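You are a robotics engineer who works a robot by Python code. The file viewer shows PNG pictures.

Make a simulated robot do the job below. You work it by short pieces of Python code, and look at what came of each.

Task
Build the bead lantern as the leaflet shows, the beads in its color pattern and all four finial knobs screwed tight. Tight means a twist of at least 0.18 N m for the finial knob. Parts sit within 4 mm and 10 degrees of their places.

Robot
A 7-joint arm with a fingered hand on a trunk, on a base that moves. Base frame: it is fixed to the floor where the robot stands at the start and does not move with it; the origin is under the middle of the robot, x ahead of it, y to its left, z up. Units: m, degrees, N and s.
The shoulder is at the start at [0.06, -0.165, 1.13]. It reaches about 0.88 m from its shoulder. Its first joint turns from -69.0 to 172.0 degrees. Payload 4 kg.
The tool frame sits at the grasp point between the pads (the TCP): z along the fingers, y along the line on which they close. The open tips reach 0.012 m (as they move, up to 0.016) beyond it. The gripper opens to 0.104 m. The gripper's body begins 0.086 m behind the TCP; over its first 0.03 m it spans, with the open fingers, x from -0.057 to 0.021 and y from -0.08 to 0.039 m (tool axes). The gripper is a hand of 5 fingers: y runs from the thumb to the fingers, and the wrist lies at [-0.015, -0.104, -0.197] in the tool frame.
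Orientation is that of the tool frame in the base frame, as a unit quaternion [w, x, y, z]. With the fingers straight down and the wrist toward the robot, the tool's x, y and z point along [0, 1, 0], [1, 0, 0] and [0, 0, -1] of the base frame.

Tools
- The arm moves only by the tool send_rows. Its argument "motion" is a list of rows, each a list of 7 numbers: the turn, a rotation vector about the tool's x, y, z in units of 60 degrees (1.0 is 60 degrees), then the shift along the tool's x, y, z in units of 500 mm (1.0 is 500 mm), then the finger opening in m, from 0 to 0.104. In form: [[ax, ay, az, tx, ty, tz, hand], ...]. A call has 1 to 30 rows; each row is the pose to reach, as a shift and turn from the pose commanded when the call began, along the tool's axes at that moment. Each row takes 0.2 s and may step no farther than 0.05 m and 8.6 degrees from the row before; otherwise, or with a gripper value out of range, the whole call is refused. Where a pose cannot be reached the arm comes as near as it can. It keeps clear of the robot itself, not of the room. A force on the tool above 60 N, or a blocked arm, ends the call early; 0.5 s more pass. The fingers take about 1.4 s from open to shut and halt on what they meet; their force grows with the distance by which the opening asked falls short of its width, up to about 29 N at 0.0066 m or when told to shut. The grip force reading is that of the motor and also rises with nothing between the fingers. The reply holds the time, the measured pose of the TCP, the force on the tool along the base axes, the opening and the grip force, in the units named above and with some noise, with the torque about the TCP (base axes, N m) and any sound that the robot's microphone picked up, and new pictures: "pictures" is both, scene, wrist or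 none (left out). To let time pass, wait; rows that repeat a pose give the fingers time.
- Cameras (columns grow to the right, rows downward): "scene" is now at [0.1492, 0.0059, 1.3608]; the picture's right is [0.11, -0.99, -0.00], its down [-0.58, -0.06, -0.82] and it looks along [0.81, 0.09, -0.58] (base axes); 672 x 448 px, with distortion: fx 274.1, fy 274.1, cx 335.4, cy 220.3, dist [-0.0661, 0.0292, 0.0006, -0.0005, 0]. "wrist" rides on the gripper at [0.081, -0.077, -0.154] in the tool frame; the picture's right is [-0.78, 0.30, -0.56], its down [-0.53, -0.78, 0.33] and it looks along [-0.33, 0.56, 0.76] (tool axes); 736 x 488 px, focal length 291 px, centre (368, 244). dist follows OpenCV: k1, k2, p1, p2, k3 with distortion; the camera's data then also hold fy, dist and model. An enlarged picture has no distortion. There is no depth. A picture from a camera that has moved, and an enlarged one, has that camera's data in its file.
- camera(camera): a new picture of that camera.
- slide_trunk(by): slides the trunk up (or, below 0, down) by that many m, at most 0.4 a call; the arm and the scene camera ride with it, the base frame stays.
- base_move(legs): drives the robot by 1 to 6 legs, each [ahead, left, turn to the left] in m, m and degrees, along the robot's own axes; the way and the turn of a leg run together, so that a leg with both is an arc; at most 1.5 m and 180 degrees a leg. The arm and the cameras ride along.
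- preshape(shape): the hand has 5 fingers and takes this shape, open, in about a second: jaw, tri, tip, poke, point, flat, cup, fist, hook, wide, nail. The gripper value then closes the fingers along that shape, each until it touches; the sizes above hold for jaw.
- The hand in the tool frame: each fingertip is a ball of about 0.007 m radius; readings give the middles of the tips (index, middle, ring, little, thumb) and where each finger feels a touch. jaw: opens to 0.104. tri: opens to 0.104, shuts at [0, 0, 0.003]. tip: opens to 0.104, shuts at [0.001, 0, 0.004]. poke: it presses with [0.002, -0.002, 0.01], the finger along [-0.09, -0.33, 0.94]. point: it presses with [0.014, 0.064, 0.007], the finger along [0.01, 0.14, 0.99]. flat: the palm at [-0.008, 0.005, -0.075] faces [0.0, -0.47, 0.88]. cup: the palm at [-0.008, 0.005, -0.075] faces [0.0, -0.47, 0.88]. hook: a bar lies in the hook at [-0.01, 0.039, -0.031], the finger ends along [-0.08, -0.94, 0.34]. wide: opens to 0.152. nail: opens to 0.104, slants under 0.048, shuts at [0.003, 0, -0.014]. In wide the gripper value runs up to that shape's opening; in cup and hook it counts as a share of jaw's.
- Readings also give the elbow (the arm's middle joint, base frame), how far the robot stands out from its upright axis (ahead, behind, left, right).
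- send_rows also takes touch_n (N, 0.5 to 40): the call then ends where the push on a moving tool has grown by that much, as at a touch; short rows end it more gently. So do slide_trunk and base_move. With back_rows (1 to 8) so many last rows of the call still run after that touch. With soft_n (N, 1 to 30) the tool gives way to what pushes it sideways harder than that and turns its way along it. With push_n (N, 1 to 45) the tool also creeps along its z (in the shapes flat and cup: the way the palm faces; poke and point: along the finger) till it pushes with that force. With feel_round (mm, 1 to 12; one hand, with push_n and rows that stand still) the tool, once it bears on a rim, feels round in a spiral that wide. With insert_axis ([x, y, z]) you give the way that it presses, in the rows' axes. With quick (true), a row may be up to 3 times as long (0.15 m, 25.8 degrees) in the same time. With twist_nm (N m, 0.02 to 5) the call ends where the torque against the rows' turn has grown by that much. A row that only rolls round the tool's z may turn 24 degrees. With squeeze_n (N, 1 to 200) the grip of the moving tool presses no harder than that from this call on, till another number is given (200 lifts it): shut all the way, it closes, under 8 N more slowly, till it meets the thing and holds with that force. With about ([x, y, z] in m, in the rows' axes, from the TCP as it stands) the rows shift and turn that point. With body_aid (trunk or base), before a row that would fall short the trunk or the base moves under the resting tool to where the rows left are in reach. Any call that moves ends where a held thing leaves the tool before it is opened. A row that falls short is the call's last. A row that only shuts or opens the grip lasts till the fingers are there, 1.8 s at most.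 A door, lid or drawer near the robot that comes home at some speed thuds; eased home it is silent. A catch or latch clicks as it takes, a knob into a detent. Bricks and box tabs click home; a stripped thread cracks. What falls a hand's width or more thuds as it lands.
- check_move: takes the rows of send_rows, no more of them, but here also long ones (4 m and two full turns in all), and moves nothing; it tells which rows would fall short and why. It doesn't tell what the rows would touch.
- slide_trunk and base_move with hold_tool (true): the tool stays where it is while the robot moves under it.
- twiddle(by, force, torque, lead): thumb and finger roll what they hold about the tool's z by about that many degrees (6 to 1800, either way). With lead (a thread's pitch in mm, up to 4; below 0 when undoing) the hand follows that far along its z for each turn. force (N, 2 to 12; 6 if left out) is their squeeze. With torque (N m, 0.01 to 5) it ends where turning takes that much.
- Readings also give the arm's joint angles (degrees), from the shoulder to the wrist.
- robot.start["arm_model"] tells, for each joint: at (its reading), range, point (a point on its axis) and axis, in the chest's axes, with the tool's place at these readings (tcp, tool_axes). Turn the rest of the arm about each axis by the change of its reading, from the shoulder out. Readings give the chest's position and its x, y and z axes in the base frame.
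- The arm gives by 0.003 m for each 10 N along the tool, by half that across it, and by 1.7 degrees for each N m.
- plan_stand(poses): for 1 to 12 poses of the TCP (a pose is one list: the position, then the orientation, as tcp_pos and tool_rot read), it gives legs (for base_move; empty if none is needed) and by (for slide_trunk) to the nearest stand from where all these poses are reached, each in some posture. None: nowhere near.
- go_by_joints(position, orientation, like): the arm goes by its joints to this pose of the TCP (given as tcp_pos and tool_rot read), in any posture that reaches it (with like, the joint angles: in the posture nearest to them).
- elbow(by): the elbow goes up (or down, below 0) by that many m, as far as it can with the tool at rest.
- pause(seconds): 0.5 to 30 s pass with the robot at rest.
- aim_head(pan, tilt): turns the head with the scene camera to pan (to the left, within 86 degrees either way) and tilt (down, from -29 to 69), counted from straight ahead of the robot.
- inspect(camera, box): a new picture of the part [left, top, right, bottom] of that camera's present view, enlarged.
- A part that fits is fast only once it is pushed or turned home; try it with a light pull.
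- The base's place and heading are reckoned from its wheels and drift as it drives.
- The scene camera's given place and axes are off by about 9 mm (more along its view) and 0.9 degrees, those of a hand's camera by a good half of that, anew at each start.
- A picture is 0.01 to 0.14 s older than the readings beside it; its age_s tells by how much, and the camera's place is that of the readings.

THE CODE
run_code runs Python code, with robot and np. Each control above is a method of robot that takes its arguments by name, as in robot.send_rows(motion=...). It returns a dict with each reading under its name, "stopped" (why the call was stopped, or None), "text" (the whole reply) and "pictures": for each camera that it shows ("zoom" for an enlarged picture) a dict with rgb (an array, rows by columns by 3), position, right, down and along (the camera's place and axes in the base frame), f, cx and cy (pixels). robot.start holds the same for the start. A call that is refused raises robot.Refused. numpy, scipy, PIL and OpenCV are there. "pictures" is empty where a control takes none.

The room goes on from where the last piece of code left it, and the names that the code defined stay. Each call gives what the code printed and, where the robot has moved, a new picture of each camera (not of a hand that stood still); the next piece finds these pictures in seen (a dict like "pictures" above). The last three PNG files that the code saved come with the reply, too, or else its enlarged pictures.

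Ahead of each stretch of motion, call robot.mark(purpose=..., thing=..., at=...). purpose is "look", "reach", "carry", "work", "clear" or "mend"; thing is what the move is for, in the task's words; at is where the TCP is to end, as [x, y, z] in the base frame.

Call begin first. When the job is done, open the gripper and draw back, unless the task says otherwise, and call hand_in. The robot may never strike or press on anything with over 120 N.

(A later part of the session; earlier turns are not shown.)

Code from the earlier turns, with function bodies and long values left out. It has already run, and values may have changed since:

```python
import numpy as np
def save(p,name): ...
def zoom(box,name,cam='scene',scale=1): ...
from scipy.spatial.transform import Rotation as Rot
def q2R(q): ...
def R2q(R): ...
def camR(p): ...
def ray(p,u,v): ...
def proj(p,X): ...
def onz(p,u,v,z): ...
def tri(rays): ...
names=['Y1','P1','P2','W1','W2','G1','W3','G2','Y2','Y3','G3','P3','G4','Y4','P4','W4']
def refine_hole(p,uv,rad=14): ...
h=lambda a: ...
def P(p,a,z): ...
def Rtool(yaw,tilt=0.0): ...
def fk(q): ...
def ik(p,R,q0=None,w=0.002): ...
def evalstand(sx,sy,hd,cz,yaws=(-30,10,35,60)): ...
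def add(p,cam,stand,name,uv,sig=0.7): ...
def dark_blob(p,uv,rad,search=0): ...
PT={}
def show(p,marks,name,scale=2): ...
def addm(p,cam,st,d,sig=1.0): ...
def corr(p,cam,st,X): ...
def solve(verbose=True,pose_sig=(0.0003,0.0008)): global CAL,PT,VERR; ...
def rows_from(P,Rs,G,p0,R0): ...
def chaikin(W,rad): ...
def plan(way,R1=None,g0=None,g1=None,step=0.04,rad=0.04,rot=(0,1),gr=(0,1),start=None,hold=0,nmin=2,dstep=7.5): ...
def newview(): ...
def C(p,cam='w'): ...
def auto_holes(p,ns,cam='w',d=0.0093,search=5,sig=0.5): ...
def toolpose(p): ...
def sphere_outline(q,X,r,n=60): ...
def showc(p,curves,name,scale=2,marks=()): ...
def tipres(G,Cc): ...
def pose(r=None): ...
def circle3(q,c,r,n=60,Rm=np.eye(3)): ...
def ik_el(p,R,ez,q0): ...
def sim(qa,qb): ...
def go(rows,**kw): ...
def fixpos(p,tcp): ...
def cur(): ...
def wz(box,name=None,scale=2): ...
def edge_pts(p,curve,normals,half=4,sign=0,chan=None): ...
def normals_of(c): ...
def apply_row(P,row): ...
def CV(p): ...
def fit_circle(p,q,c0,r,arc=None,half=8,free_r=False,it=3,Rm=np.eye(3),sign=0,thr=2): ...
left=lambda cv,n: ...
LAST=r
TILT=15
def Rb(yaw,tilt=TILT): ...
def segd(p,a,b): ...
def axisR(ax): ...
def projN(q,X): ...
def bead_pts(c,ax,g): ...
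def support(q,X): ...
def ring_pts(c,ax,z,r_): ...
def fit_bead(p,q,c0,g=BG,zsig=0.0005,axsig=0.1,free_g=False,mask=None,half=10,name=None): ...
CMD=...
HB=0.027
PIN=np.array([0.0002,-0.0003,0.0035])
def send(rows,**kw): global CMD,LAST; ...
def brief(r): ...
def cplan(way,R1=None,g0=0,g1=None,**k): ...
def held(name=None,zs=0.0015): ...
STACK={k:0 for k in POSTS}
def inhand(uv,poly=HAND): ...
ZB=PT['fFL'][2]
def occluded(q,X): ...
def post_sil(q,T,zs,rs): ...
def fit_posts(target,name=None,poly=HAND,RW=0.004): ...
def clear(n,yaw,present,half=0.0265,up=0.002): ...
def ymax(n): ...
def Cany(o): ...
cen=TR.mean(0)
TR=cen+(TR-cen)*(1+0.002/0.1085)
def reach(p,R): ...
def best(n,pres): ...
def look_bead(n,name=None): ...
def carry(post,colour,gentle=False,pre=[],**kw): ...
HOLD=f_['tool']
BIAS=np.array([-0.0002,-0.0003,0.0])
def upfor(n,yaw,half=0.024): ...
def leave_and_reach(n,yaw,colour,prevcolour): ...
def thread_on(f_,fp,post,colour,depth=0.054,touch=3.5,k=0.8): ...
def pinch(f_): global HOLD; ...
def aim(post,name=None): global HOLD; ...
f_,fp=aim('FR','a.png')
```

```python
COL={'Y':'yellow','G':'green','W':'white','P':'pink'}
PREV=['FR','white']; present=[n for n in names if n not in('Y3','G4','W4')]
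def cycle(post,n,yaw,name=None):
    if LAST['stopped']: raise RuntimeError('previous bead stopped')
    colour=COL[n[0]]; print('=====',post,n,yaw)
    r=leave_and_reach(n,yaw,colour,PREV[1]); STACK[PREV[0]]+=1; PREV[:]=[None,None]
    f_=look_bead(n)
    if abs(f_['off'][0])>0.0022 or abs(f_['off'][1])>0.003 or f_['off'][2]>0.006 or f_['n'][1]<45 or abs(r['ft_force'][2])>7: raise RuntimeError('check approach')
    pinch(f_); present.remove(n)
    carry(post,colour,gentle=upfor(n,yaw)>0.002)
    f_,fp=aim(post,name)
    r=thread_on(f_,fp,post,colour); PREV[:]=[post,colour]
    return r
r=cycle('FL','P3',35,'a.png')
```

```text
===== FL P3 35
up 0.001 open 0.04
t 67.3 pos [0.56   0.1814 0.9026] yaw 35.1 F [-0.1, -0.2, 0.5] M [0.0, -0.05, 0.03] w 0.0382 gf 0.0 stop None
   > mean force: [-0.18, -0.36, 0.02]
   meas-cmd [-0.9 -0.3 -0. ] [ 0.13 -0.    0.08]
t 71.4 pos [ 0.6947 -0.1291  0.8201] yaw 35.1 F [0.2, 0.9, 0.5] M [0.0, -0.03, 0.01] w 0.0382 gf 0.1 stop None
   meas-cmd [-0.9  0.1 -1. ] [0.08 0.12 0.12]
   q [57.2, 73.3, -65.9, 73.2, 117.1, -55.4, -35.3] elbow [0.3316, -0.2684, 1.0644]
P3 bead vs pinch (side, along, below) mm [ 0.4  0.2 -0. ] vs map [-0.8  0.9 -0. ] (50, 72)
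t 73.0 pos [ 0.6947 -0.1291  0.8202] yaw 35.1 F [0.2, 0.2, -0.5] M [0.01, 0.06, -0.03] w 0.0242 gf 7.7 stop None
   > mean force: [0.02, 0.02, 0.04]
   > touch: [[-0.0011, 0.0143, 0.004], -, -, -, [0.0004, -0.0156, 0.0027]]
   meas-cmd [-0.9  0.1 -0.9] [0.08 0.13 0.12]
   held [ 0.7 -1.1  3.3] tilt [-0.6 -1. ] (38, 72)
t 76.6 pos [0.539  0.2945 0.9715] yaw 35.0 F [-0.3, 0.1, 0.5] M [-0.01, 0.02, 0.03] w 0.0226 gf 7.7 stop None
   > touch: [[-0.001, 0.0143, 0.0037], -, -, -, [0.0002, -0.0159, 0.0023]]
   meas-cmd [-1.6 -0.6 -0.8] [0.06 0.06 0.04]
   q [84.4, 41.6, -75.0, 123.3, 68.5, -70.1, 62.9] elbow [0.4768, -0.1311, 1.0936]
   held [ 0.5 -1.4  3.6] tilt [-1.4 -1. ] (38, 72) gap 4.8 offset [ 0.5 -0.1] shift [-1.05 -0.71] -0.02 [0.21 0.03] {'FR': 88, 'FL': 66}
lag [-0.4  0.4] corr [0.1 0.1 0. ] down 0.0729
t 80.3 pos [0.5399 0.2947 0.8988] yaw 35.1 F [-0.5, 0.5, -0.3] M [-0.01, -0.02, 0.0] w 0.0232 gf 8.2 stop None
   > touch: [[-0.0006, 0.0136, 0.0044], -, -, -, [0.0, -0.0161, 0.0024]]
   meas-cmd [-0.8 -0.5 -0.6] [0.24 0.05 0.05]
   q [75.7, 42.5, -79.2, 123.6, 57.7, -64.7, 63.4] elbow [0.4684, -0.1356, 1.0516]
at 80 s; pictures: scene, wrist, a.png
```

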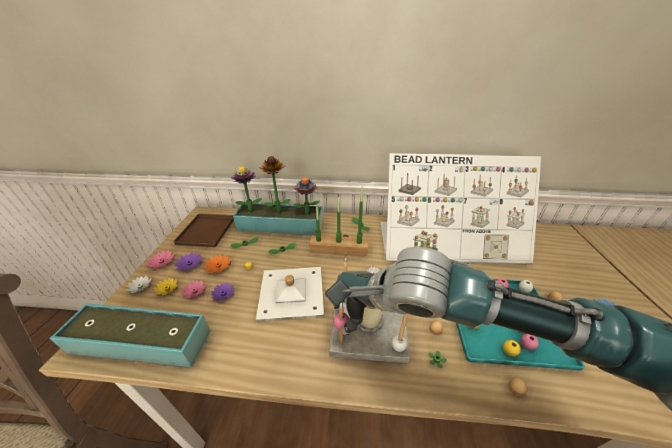

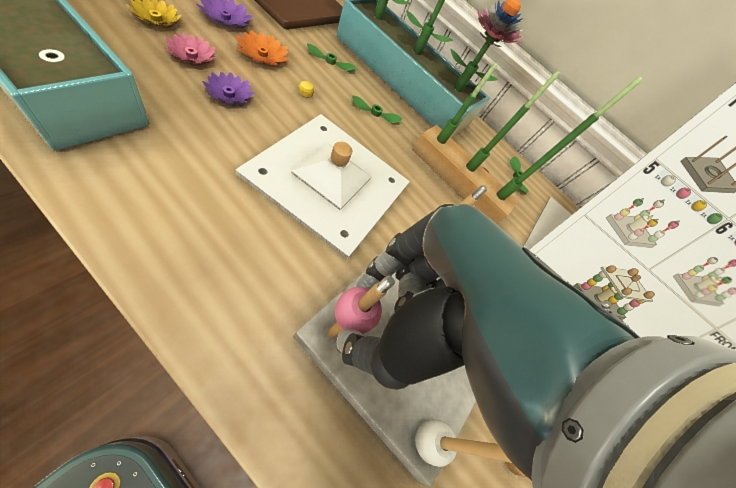

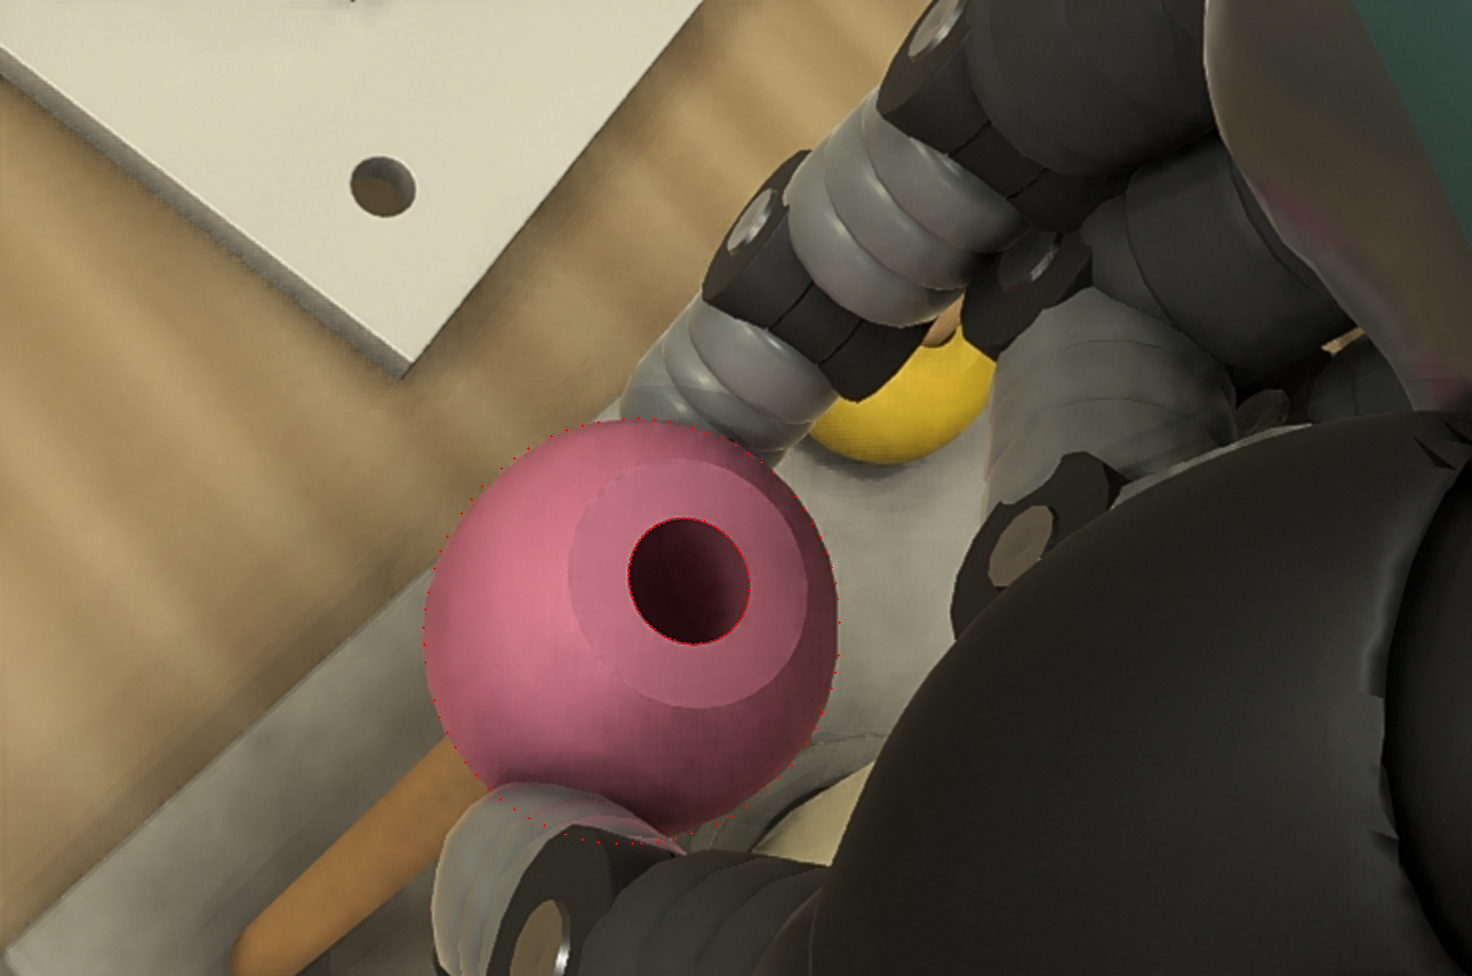

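```python
def aim(post,name=None):
    global HOLD
    f_=held(name); HOLD=f_['tool'].copy(); fp=fit_posts(post)
    if fp['sd'].max()>0.35: print('   weak post fit',fp['shift']); fp['shift']=np.clip(fp['shift'],-0.9,0.9); fp['T']=PT['t'+post]+np.r_[fp['shift']*1e-3,0]
    off=(fp['T'][:2]-f_['c'][:2])*1e3
    print('   held',(f_['tool']*1e3).round(1),'tilt',np.degrees(f_['ax']).round(1),f_['n'],'gap',round((f_['c'][2]-HB/2-fp['T'][2])*1e3,1),'offset',off.round(1),'shift',fp['shift'],fp['yaw'],fp['sd'],fp['cnt'])
    if f_['n'][0]<25 or f_['n'][1]<45 or np.abs(off).max()>5 or np.abs(f_['ax']).max()>0.1 or LAST['gripper_force']<2: raise RuntimeError('check aim')
    return f_,fp
r=cycle('BL','G1',35)
r=cycle('BR','W2',40)
```

```text
===== BL G1 35
up 0.001 open 0.04
t 82.1 pos [0.5399 0.2944 0.8983] yaw 35.1 F [0.3, 0.2, 0.3] M [-0.02, 0.01, 0.03] w 0.038 gf 0.0 stop None
   > mean force: [0.04, 0.1, 0.14]
   meas-cmd [-0.8 -0.8 -1.1] [0.22 0.07 0.06]
t 86.2 pos [ 0.7222 -0.0291  0.8198] yaw 35.1 F [-0.8, 0.1, 0.0] M [-0.01, -0.02, 0.02] w 0.038 gf 0.0 stop None
   meas-cmd [-0.8 -2.4 -1.3] [-0.01  0.1   0.08]
   q [62.9, 65.4, -70.0, 79.0, 105.7, -51.2, -18.7] elbow [0.3688, -0.2395, 1.0529]
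G1 bead vs pinch (side, along, below) mm [ 0.6  1.2 -1.1] vs map [ 0.  -0.9  0.8] (50, 72)
t 87.8 pos [ 0.7223 -0.029   0.8198] yaw 35.1 F [0.0, -0.1, -0.3] M [-0.02, 0.03, 0.0] w 0.0241 gf 8.5 stop None
   > mean force: [-0.13, 0.02, 0.12]
   > touch: [[0.0, 0.0137, 0.0041], -, -, -, [0.0015, -0.0161, 0.0037]]
   meas-cmd [-0.7 -2.3 -1.3] [0.   0.1  0.07]
   held [ 1.4 -1.7  1.6] tilt [-0.6 -1. ] (37, 72)
t 90.8 pos [0.6547 0.3149 0.9689] yaw 35.1 F [-1.0, 0.5, 0.4] M [-0.02, -0.03, -0.03] w 0.0236 gf 8.0 stop None
   > touch: [[0.0, 0.0133, 0.0041], -, -, -, [0.0008, -0.0163, 0.0033]]
   meas-cmd [-0.4 -1.2 -1.6] [0.08 0.04 0.08]
   q [85.5, 34.5, -76.6, 98.7, 74.4, -64.0, 45.0] elbow [0.4933, -0.0897, 1.0956]
   held [ 1.1 -1.5  1.9] tilt [-0.4 -0.7] (48, 72) gap 3.9 offset [0.3 1. ] shift [0.41 0.09] 0.01 [0.05 0.01] {'BL': 44, 'BR': 90, 'FL': 93}
lag [-0.7 -1. ] corr [-0.2  0.2  0. ] down 0.0727
t 94.5 pos [0.6544 0.3166 0.8975] yaw 35.0 F [-0.9, -0.7, 0.1] M [0.02, -0.02, 0.0] w 0.0215 gf 8.5 stop None
   > touch: [[0.0003, 0.0133, 0.0043], -, -, -, [-0.0002, -0.016, 0.0026]]
   meas-cmd [-0.6  0.3 -0.3] [-0.03  0.08  0.04]
   q [78.1, 34.7, -79.1, 98.7, 67.3, -58.1, 45.5] elbow [0.4876, -0.0939, 1.0575]
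===== BR W2 40
up 0.001 open 0.04
t 96.3 pos [0.6544 0.3164 0.8974] yaw 35.0 F [-0.2, -0.5, 1.0] M [-0.01, 0.01, 0.02] w 0.0407 gf 0.1 stop None
   > mean force: [-0.04, 0.16, -0.29]
   meas-cmd [-0.6  0.1 -0.4] [-0.01  0.06  0.03]
t 100.0 pos [0.7167 0.0327 0.82  ] yaw 40.0 F [0.8, -0.8, 0.4] M [0.01, -0.02, 0.0] w 0.0407 gf 0.1 stop None
   meas-cmd [-1.9 -0.8 -1.1] [ 0.05 -0.08  0.01]
   q [64.1, 60.8, -70.4, 82.3, 101.4, -51.7, -14.5] elbow [0.3913, -0.2253, 1.0396]
W2 bead vs pinch (side, along, below) mm [-0.6  0.6 -0.6] vs map [-0.8 -0.5  0.5] (47, 72)
t 101.6 pos [0.7168 0.0328 0.8201] yaw 40.0 F [-0.2, 0.2, 0.4] M [-0.02, 0.03, 0.02] w 0.026 gf 8.4 stop None
   > mean force: [0.15, 0.12, -0.08]
   > touch: [[-0.0001, 0.0161, 0.0029], -, -, -, [-0.0001, -0.014, 0.0032]]
   meas-cmd [-1.8 -0.7 -1. ] [ 0.04 -0.07  0.01]
   held [-0.1  0.7  2.8] tilt [-0.3 -0.4] (40, 72)
t 103.8 pos [0.672  0.2006 0.9702] yaw 35.0 F [-0.6, 0.9, 0.0] M [0.01, 0.01, -0.01] w 0.0259 gf 8.3 stop None
   > touch: [[-0.0005, 0.0157, 0.0022], -, -, -, [0.0004, -0.0141, 0.0035]]
   meas-cmd [-1.4 -1.1 -1.7] [-0.03  0.35  0.03]
   q [81.9, 49.7, -72.0, 101.1, 82.8, -63.5, 30.5] elbow [0.4486, -0.1698, 1.0898]
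   held [-0.6  1.   2.9] tilt [-0.4 -0.4] (39, 72) gap 4.0 offset [-0.2  0.9] shift [-0.92 -0.1 ] 0.02 [0.03 0.02] {'BL': 64, 'BR': 32, 'FR': 93, 'FL': 95}
lag [-0.3 -0.7] corr [-0.4  0.3  0. ] down 0.0728
t 107.4 pos [0.6724 0.2021 0.8983] yaw 35.1 F [-0.1, -0.4, 0.8] M [-0.04, 0.02, -0.03] w 0.0262 gf 8.2 stop None
   > touch: [[-0.0006, 0.0164, 0.0029], -, -, -, [0.0002, -0.014, 0.0029]]
   meas-cmd [-0.6  0.1 -0.7] [0.08 0.22 0.11]
   q [75.3, 50.2, -75.4, 101.4, 77.4, -55.7, 30.3] elbow [0.4423, -0.1727, 1.0614]
at 107 s; pictures: scene, wrist, 293_zoom.png, 294_zoom.png, 295_zoom.png
```

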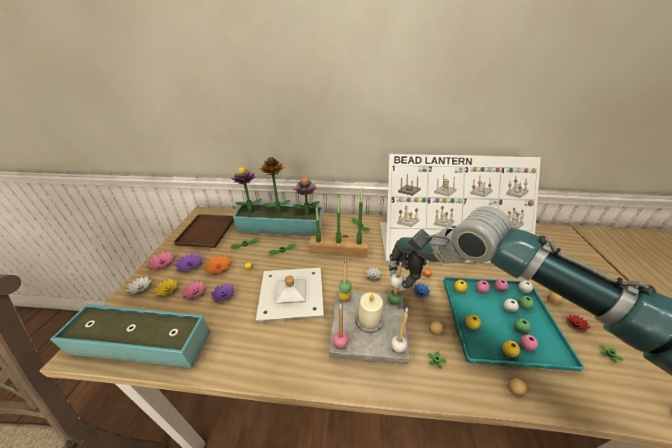

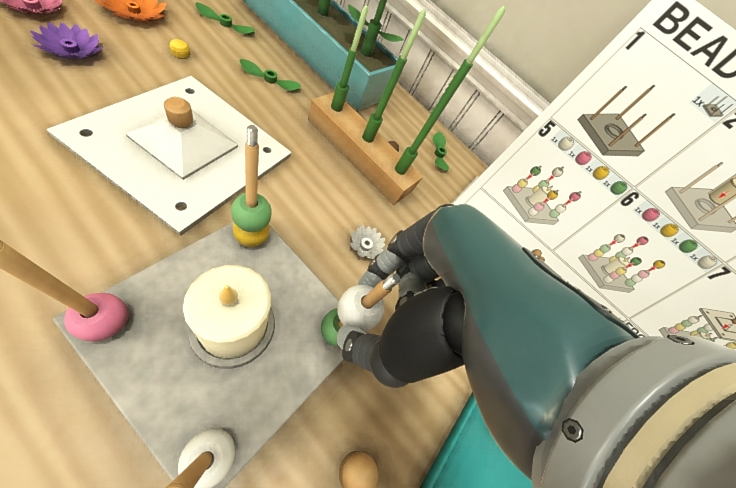

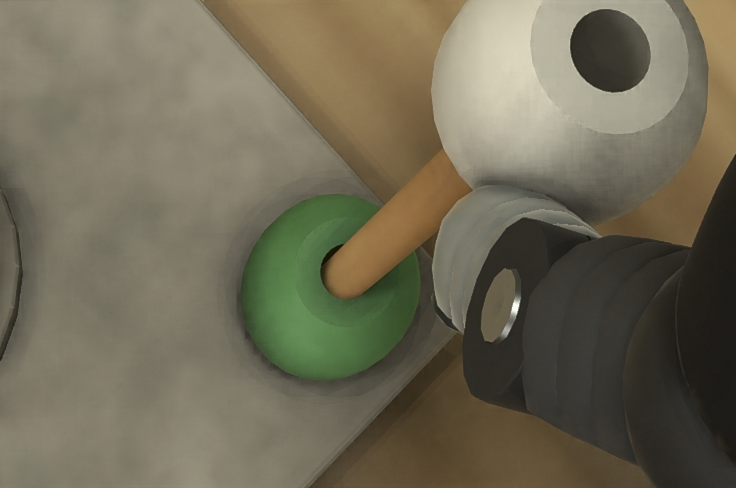

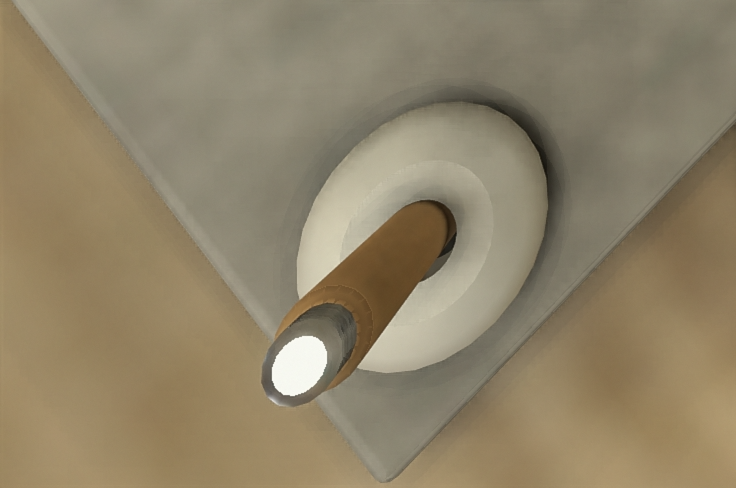

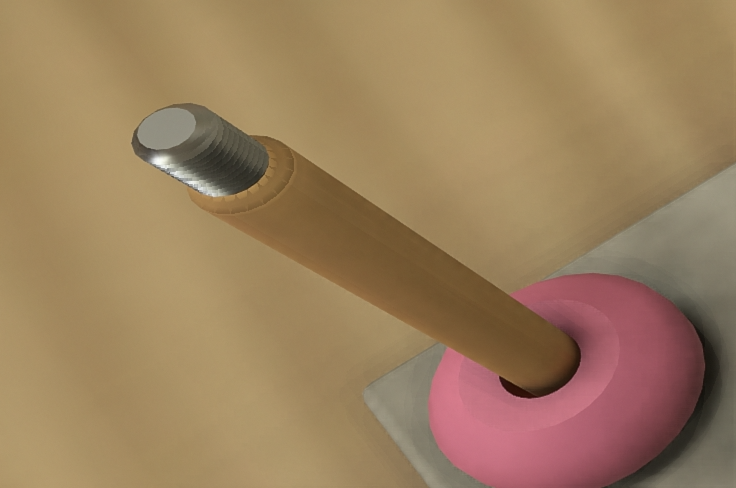

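```python
BIAS=np.array([-0.0003,-0.0003,-0.001])
print([(y,round(upfor('P1',y),4),round(reach(PT['P1'],Rb(y)),3)) for y in (45,50,55,60)],[(y,round(upfor('Y4',y),4)) for y in (55,60,65,70,75)])
r=cycle('FR','P1',55)
r=cycle('FL','Y4',70,'a.png')
```

```text
[(45, 0.0027, np.float64(0.61)), (50, 0.001, np.float64(0.62)), (55, 0.001, np.float64(0.631)), (60, 0.001, np.float64(0.641))] [(55, 0.0036), (60, 0.0022), (65, 0.001), (70, 0.001), (75, 0.001)]
===== FR P1 55
up 0.001 open 0.0355
t 109.0 pos [0.6723 0.2024 0.8986] yaw 35.1 F [0.0, 1.0, -0.4] M [-0.01, 0.02, 0.01] w 0.0351 gf 0.1 stop None
   > mean force: [0.23, -0.04, -0.02]
   meas-cmd [-0.7  0.4 -0.4] [0.1  0.22 0.12]
t 112.7 pos [ 0.7837 -0.0115  0.82  ] yaw 55.2 F [-0.1, -0.1, 0.5] M [0.01, -0.02, 0.04] w 0.0351 gf 0.0 stop None
   meas-cmd [ 1.2 -0.1 -2.1] [-0.07  0.19  0.21]
   q [68.8, 43.6, -62.4, 42.5, 108.4, -74.4, -51.1] elbow [0.453, -0.1468, 1.0349]
P1 bead vs pinch (side, along, below) mm [ 0.9 -0.6  0. ] vs map [ 0.4  0.3 -0.1] (50, 72)
t 114.0 pos [ 0.7837 -0.0117  0.8201] yaw 55.2 F [-0.5, 0.4, 0.5] M [0.02, -0.02, 0.01] w 0.0271 gf 7.6 stop None
   > mean force: [-0.04, -0.08, 0.1]
   > touch: [[-0.0004, 0.0147, 0.0043], -, -, -, [0.0005, -0.015, 0.0029]]
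   meas-cmd [ 1.2 -0.3 -2. ] [-0.09  0.2   0.18]
   held [ 1.4 -0.6  3.5] tilt [0. 0.] (40, 72)
t 116.9 pos [0.5597 0.1799 0.972 ] yaw 35.1 F [-0.6, -0.1, 0.0] M [-0.01, -0.01, -0.03] w 0.0271 gf 7.9 stop None
   > touch: [[0.0001, 0.0157, 0.0036], -, -, -, [0.0007, -0.0153, 0.0035]]
   meas-cmd [-1.9 -0.4 -1.3] [0.2  0.02 0.07]
   q [76.3, 61.5, -66.0, 125.7, 78.7, -65.9, 44.0] elbow [0.3963, -0.2223, 1.0874]
   held [ 1.3 -0.4  3.4] tilt [ 0.1 -0.2] (45, 72) gap 5.7 offset [ 0.5 -0. ] shift [-0.84 -0.12] -0.01 [0.03 0.02] {'BL': 68, 'FR': 40, 'FL': 98}
lag [-0.8  0. ] corr [-0.1 -0.1  0. ] down 0.0743
t 120.6 pos [0.5613 0.1792 0.8976] yaw 35.2 F [-0.8, 0.6, 0.0] M [0.04, 0.02, 0.0] w 0.0271 gf 8.0 stop None
   > touch: [[-0.0005, 0.015, 0.0046], -, -, -, [0.0009, -0.0152, 0.001]]
   meas-cmd [-0.2 -1.1 -1.4] [0.28 0.01 0.16]
   q [69.6, 62.6, -72.4, 125.7, 69.3, -57.0, 44.2] elbow [0.3873, -0.2271, 1.0645]
===== FL Y4 70
up 0.001 open 0.04
t 122.1 pos [0.5613 0.1792 0.8977] yaw 35.2 F [0.3, -0.1, 0.4] M [0.01, 0.0, -0.01] w 0.0395 gf 0.2 stop None
   > mean force: [0.01, -0.14, 0.1]
   meas-cmd [-0.2 -1.1 -1.3] [ 0.27 -0.    0.16]
t 125.3 pos [ 0.6199 -0.0452  0.822 ] yaw 69.9 F [0.3, 0.5, -0.7] M [0.01, -0.02, -0.01] w 0.0394 gf 0.1 stop None
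   meas-cmd [-0.7 -0.8 -0.2] [ 0.07 -0.01 -0.06]
   q [57.6, 71.0, -65.8, 83.9, 119.3, -69.9, -53.6] elbow [0.3402, -0.259, 1.0578]
Y4 bead vs pinch (side, along, below) mm [0.4 0.2 1. ] vs map [-0.6 -0.2  0.9] (52, 72)
t 126.4 pos [ 0.6199 -0.0452  0.8222] yaw 70.0 F [-0.3, 0.4, -0.2] M [0.02, 0.01, -0.02] w 0.0262 gf 8.3 stop None
   > mean force: [0.13, -0.34, 0.03]
   > touch: [[0.0, 0.0127, 0.0037], -, -, -, [0.0004, -0.0156, 0.0027]]
   meas-cmd [-0.7 -0.9  0. ] [ 0.06 -0.01 -0.04]
   held [ 0.4 -1.8  4.3] tilt [-0.5 -1.8] (44, 72)
t 129.7 pos [0.5409 0.2955 0.9739] yaw 34.9 F [-0.1, 0.7, -0.5] M [0.0, -0.01, 0.0] w 0.0261 gf 8.2 stop None
   > touch: [[-0.0001, 0.0136, 0.004], -, -, -, [0.0012, -0.0157, 0.0029]]
   meas-cmd [-0.3  0.  -0.5] [ 0.12  0.04 -0.09]
   q [82.2, 41.1, -72.4, 123.1, 68.1, -71.9, 62.0] elbow [0.4742, -0.1247, 1.0852]
   held [ 0.2 -1.2  4.5] tilt [-1.2 -1.3] (44, 72) gap 6.3 offset [-1.  -0.4] shift [-0.54  0.12] -0.02 [0.22 0.04] {'FR': 62, 'FL': 46}
lag [0.5 0.2] corr [-0.7 -0.4  0. ] down 0.0742
t 133.3 pos [0.5395 0.295  0.8991] yaw 35.0 F [0.3, 0.7, 0.8] M [0.01, -0.01, 0.0] w 0.0261 gf 7.6 stop None
   > touch: [[-0.0012, 0.0139, 0.0043], -, -, -, [0.0008, -0.0159, 0.003]]
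   meas-cmd [-1.  -0.1 -1.1] [0.06 0.19 0.01]
   q [73.5, 42.3, -77.4, 123.6, 56.9, -65.7, 62.6] elbow [0.4638, -0.134, 1.0466]
at 133 s; pictures: scene, wrist, a.png
```

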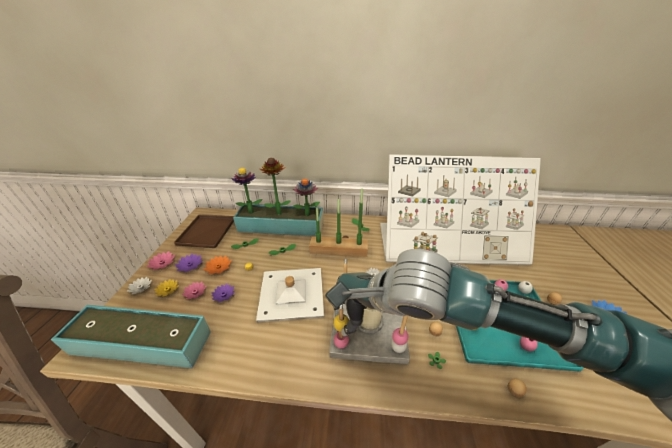

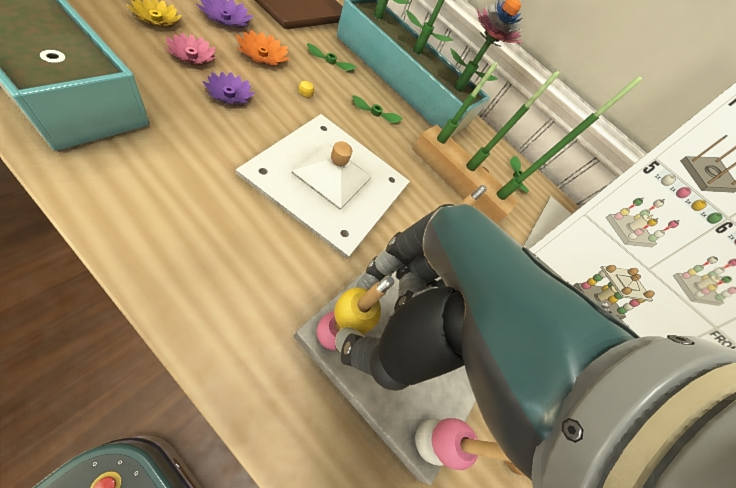

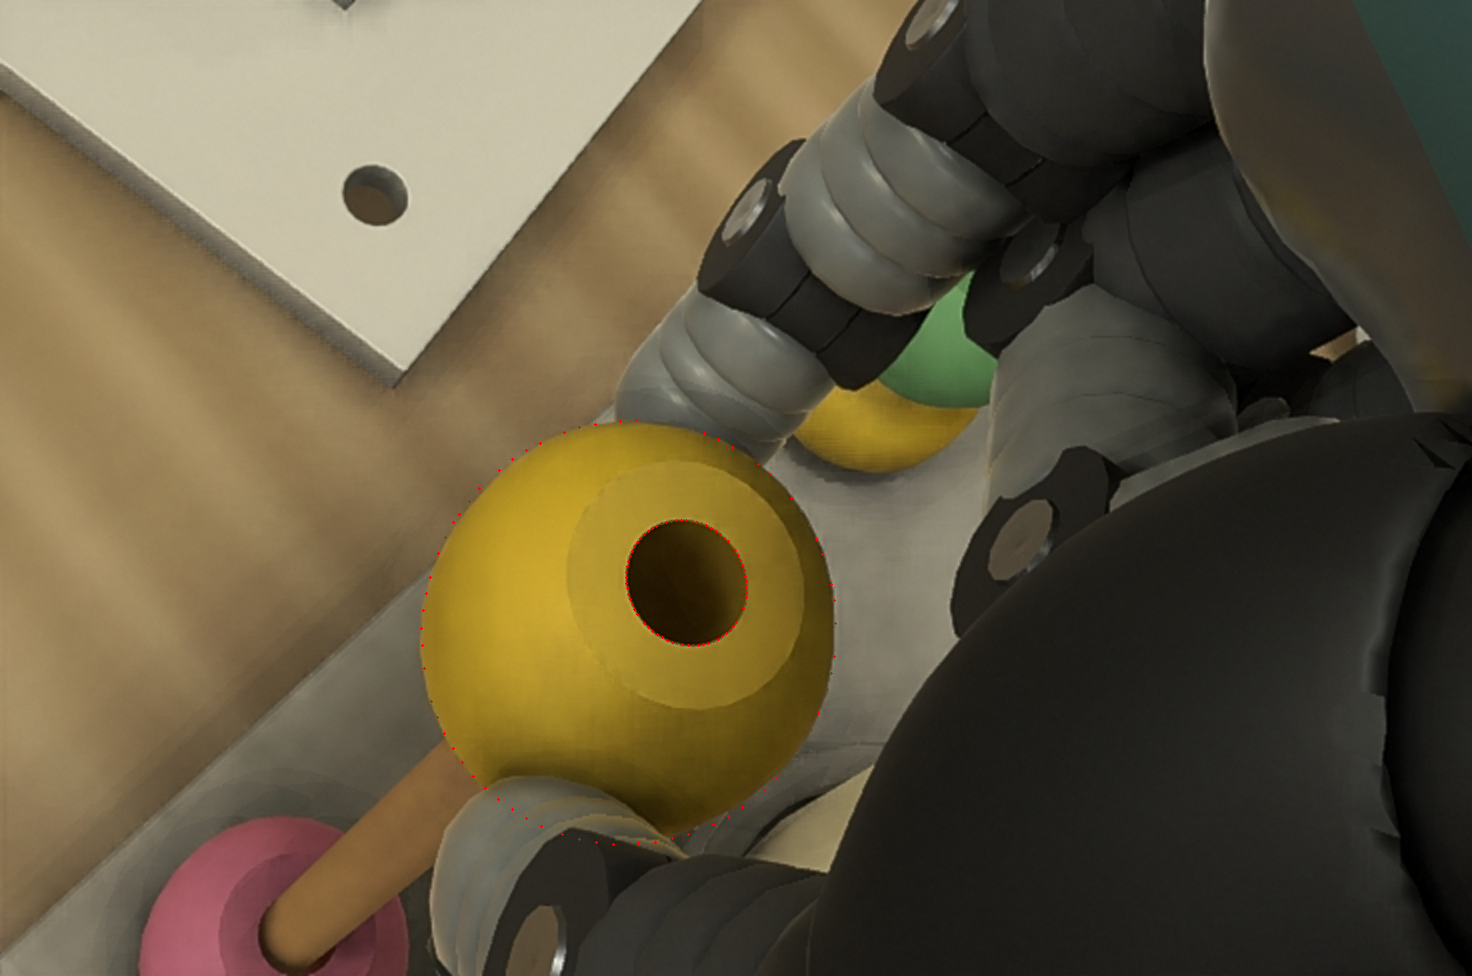

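```python
r=cycle('BL','W3',40,'a.png')
for n in ('P2','W1','Y1'):
    print(n,[(y,round(upfor(n,y)*1e3,1),float(round(reach(PT[n],Rb(y)),3))) for y in (-35,-25,-15,0,15,30,40,45,50,55)])
```

```text
===== BL W3 40
up 0.001 open 0.04
t 134.8 pos [0.5395 0.2951 0.8994] yaw 35.0 F [-0.6, -0.2, 0.2] M [-0.04, 0.0, 0.01] w 0.0409 gf 0.1 stop None
   > mean force: [0.13, -0.25, -0.08]
   meas-cmd [-1.  -0.  -0.8] [0.05 0.15 0.  ]
t 139.2 pos [ 0.7358 -0.0687  0.8205] yaw 39.9 F [-0.4, 0.5, -0.8] M [-0.01, -0.02, 0.02] w 0.041 gf 0.1 stop None
   meas-cmd [-1.6  0.  -1.6] [ 0.05 -0.02 -0.06]
   q [60.8, 62.4, -63.8, 67.0, 110.4, -59.7, -33.5] elbow [0.3792, -0.2283, 1.0445]
W3 bead vs pinch (side, along, below) mm [-0.8  0.3  0.1] vs map [-0.5 -0.1  0.3] (49, 72)
t 140.7 pos [ 0.7357 -0.0689  0.8206] yaw 39.9 F [0.1, -0.2, 0.3] M [0.01, 0.0, 0.03] w 0.0277 gf 8.3 stop None
   > mean force: [-0.08, 0.01, -0.08]
   > touch: [[0.0004, 0.0137, 0.0031], -, -, -, [0.0001, -0.0157, 0.0034]]
   meas-cmd [-1.7 -0.2 -1.5] [ 0.03 -0.04 -0.08]
   held [-0.6 -1.3  3. ] tilt [-1.5 -1.5] (41, 72)
t 144.1 pos [0.6528 0.3154 0.9736] yaw 35.0 F [-1.2, -0.5, -0.3] M [0.03, 0.02, 0.01] w 0.0259 gf 8.3 stop None
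   > touch: [[0.0011, 0.0139, 0.0038], -, -, -, [0.0013, -0.0163, 0.003]]
   meas-cmd [-1.2 -1.9  0.1] [ 0.08 -0.24 -0.05]
   q [83.0, 34.1, -73.9, 99.3, 72.3, -65.6, 45.1] elbow [0.4925, -0.0901, 1.0945]
   held [-0.4 -1.   3.3] tilt [-1.6 -1.4] (36, 72) gap 6.9 offset [1.1 0.2] shift [ 0.31 -0.85] -0.04 [0.08 0.02] {'BL': 14, 'BR': 63, 'FL': 67}
lag [-1.2 -0.7] corr [-0.  -0.5  0. ] down 0.0743
t 147.7 pos [0.6534 0.3168 0.8989] yaw 35.0 F [-0.9, -1.2, -0.2] M [-0.01, -0.02, 0.04] w 0.0238 gf 8.2 stop None
   > touch: [[0.0, 0.0151, 0.0034], -, -, -, [0.0011, -0.0155, 0.0028]]
   meas-cmd [-0.6  0.  -0.2] [ 0.11 -0.08 -0.03]
   q [77.2, 34.6, -78.0, 99.1, 66.3, -58.8, 45.7] elbow [0.4871, -0.0907, 1.0553]
P2 [(-35, 5.0, 0.517), (-25, 5.0, 0.522), (-15, 5.0, 0.531), (0, 5.0, 0.552), (15, 5.0, 0.578), (30, 5.0, 0.609), (40, 5.0, 0.63), (45, 5.0, 0.64), (50, 5.0, 0.65), (55, 5.0, 0.661)]
W1 [(-35, 5.0, 0.541), (-25, 5.0, 0.548), (-15, 5.0, 0.559), (0, 5.0, 0.581), (15, 5.0, 0.609), (30, 5.0, 0.64), (40, 5.0, 0.661), (45, 5.0, 0.672), (50, 5.0, 0.682), (55, 5.0, 0.692)]
Y1 [(-35, 1.0, 0.481), (-25, 1.0, 0.482), (-15, 1.6, 0.487), (0, 3.5, 0.502), (15, 3.7, 0.526), (30, 2.6, 0.554), (40, 1.0, 0.574), (45, 1.0, 0.585), (50, 1.0, 0.595), (55, 1.0, 0.606)]
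at 148 s; pictures: scene, wrist, a.png
```

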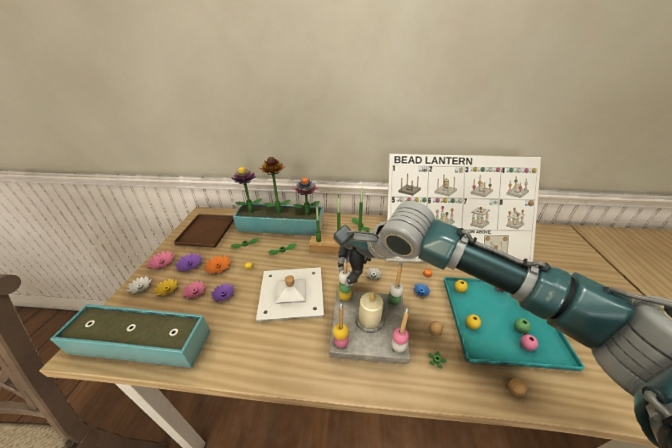

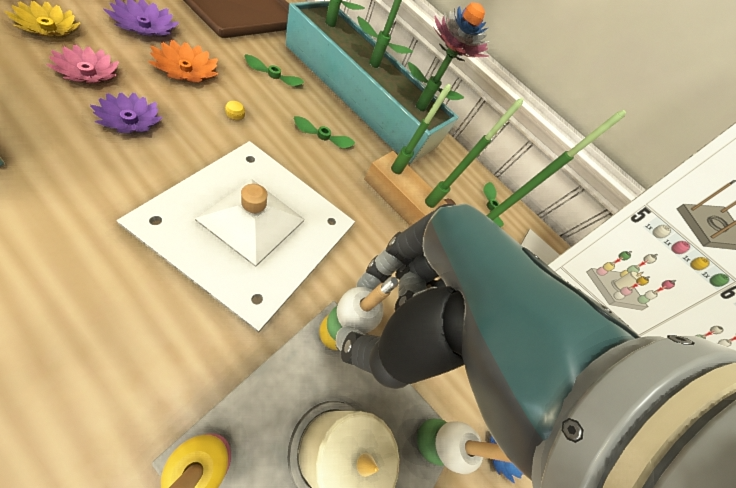

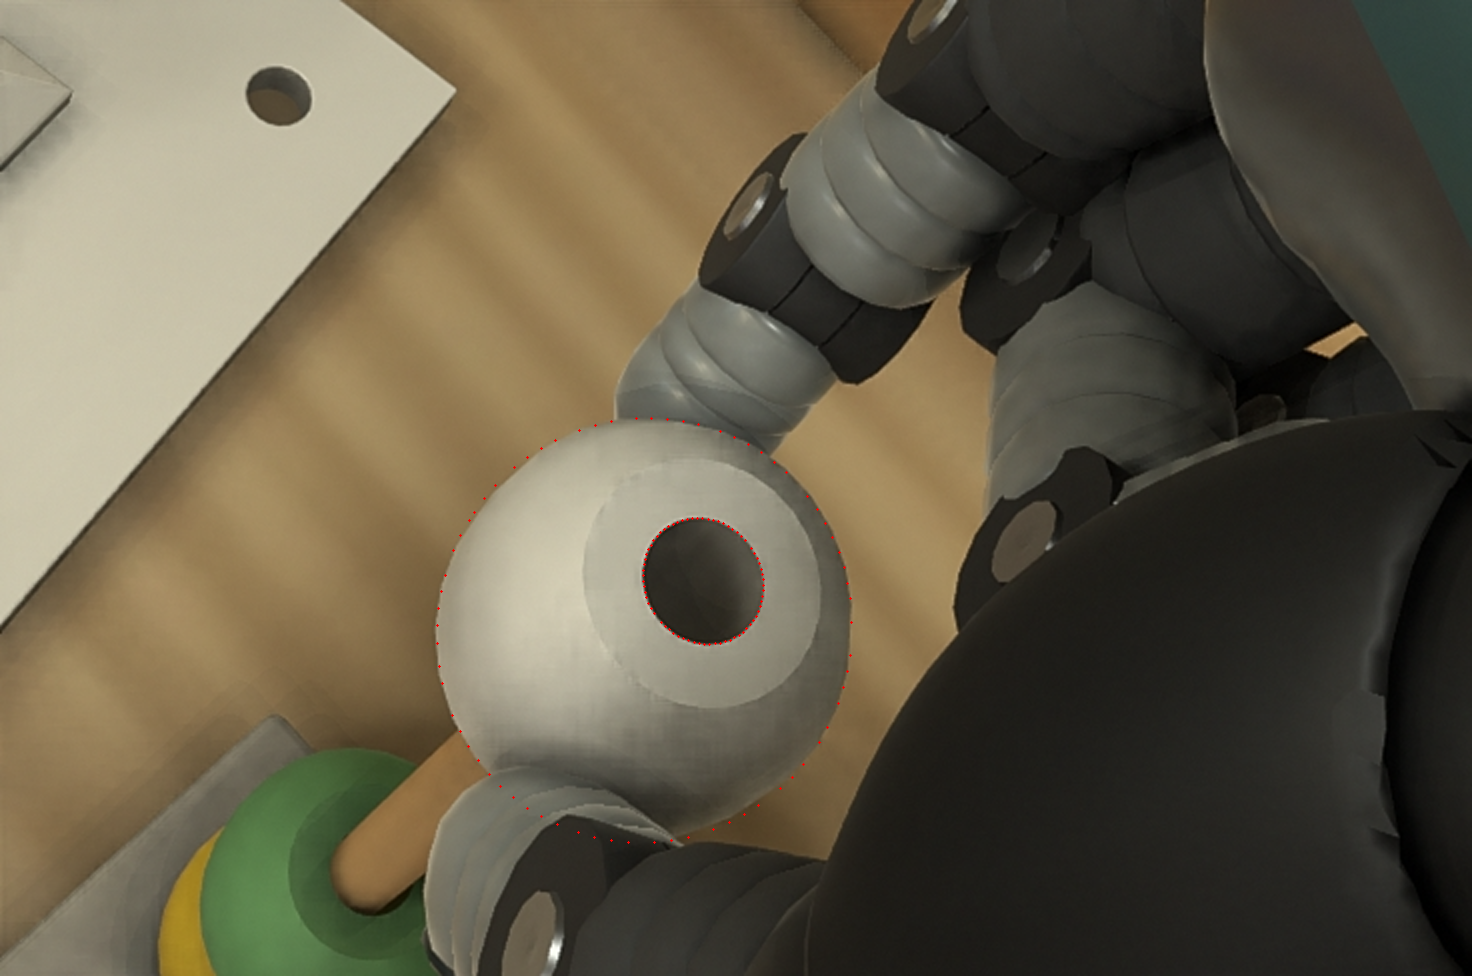

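```python
PITCH=0
def Rb(yaw,tilt=TILT): return Rtool(yaw)@Rot.from_euler('x',-PITCH,degrees=True).as_matrix()@Rot.from_euler('y',tilt,degrees=True).as_matrix()
upfor0=upfor
def upfor(n,yaw,half=0.024): return 0.0023 if PITCH else upfor0(n,yaw,half)
PITCH=9; print(Rb(15)[:,1],reach(PT['P2'],Rb(20)))
r=cycle('BR','P2',20,'a.png')
```

```text
[0.95403368 0.25563255 0.15643447] 0.5711995073745365
===== BR P2 20
up 0.0023 open 0.0355
t 149.2 pos [0.6535 0.3173 0.8993] yaw 35.0 F [-0.1, 0.1, 0.0] M [0.0, 0.04, -0.02] w 0.0342 gf 0.0 stop None
   > mean force: [-0.13, -0.32, -0.14]
   meas-cmd [-0.5  0.6  0.2] [ 0.15 -0.13 -0.03]
t 153.8 pos [ 0.7975 -0.0588  0.8227] yaw 20.1 F [0.4, 0.5, -1.2] M [-0.04, -0.01, -0.02] w 0.0342 gf 0.1 stop None
   meas-cmd [-1.2  0.3 -0.7] [-0.05  0.34  0.13]
   q [60.2, 61.4, -65.1, 69.1, 102.2, -40.3, -13.8] elbow [0.3827, -0.229, 1.0339]
P2 bead vs pinch (side, along, below) mm [-1.2 -0.2  1.8] vs map [-0.5 -0.6  0.8] (38, 72)
t 154.8 pos [ 0.7975 -0.0591  0.8228] yaw 20.1 F [-0.4, 1.0, 0.4] M [0.0, -0.02, -0.05] w 0.0272 gf 8.2 stop None
   > mean force: [0.3, 0.18, 0.1]
   > touch: [[0.0002, 0.0154, 0.0047], -, -, -, [-0.0001, -0.0162, 0.0031]]
   meas-cmd [-1.2 -0.  -0.6] [-0.06  0.33  0.11]
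   held [-1.5 -0.7  4.5] tilt [-2.8 -1.2] (35, 72)
t 158.3 pos [0.6735 0.2042 0.9739] yaw 35.1 F [-0.2, 0.0, 0.2] M [0.02, -0.04, 0.0] w 0.0263 gf 8.2 stop None
   > touch: [[0.0008, 0.0142, 0.003], -, -, -, [-0.0005, -0.0163, 0.0036]]
   meas-cmd [ 0.   1.4 -1.1] [ 0.05 -0.01  0.11]
   q [76.9, 53.3, -69.0, 106.9, 76.2, -54.8, 32.2] elbow [0.4335, -0.1886, 1.0768]
   held [-2.  -0.4  4.8] tilt [-3.2 -2.4] (38, 72) gap 5.5 offset [ 1.2 -1. ] shift [2.09 0.52] 1.02 [0.08 0.02] {'BL': 41, 'BR': 25, 'FR': 28, 'FL': 64}
lag [-1.7  1.1] corr [-0.5 -0.3  0. ] down 0.0739
t 162.1 pos [0.6726 0.2026 0.9004] yaw 35.1 F [-1.1, -0.9, 0.2] M [-0.02, 0.02, -0.04] w 0.0258 gf 8.0 stop None
   > touch: [[0.0, 0.0148, 0.0035], -, -, -, [-0.001, -0.0142, 0.0027]]
   meas-cmd [-0.3  0.1 -0.7] [0.05 0.05 0.09]
   q [70.3, 53.9, -72.9, 106.5, 70.0, -46.8, 32.4] elbow [0.4243, -0.1907, 1.0517]
at 162 s; pictures: scene, wrist, a.png
```

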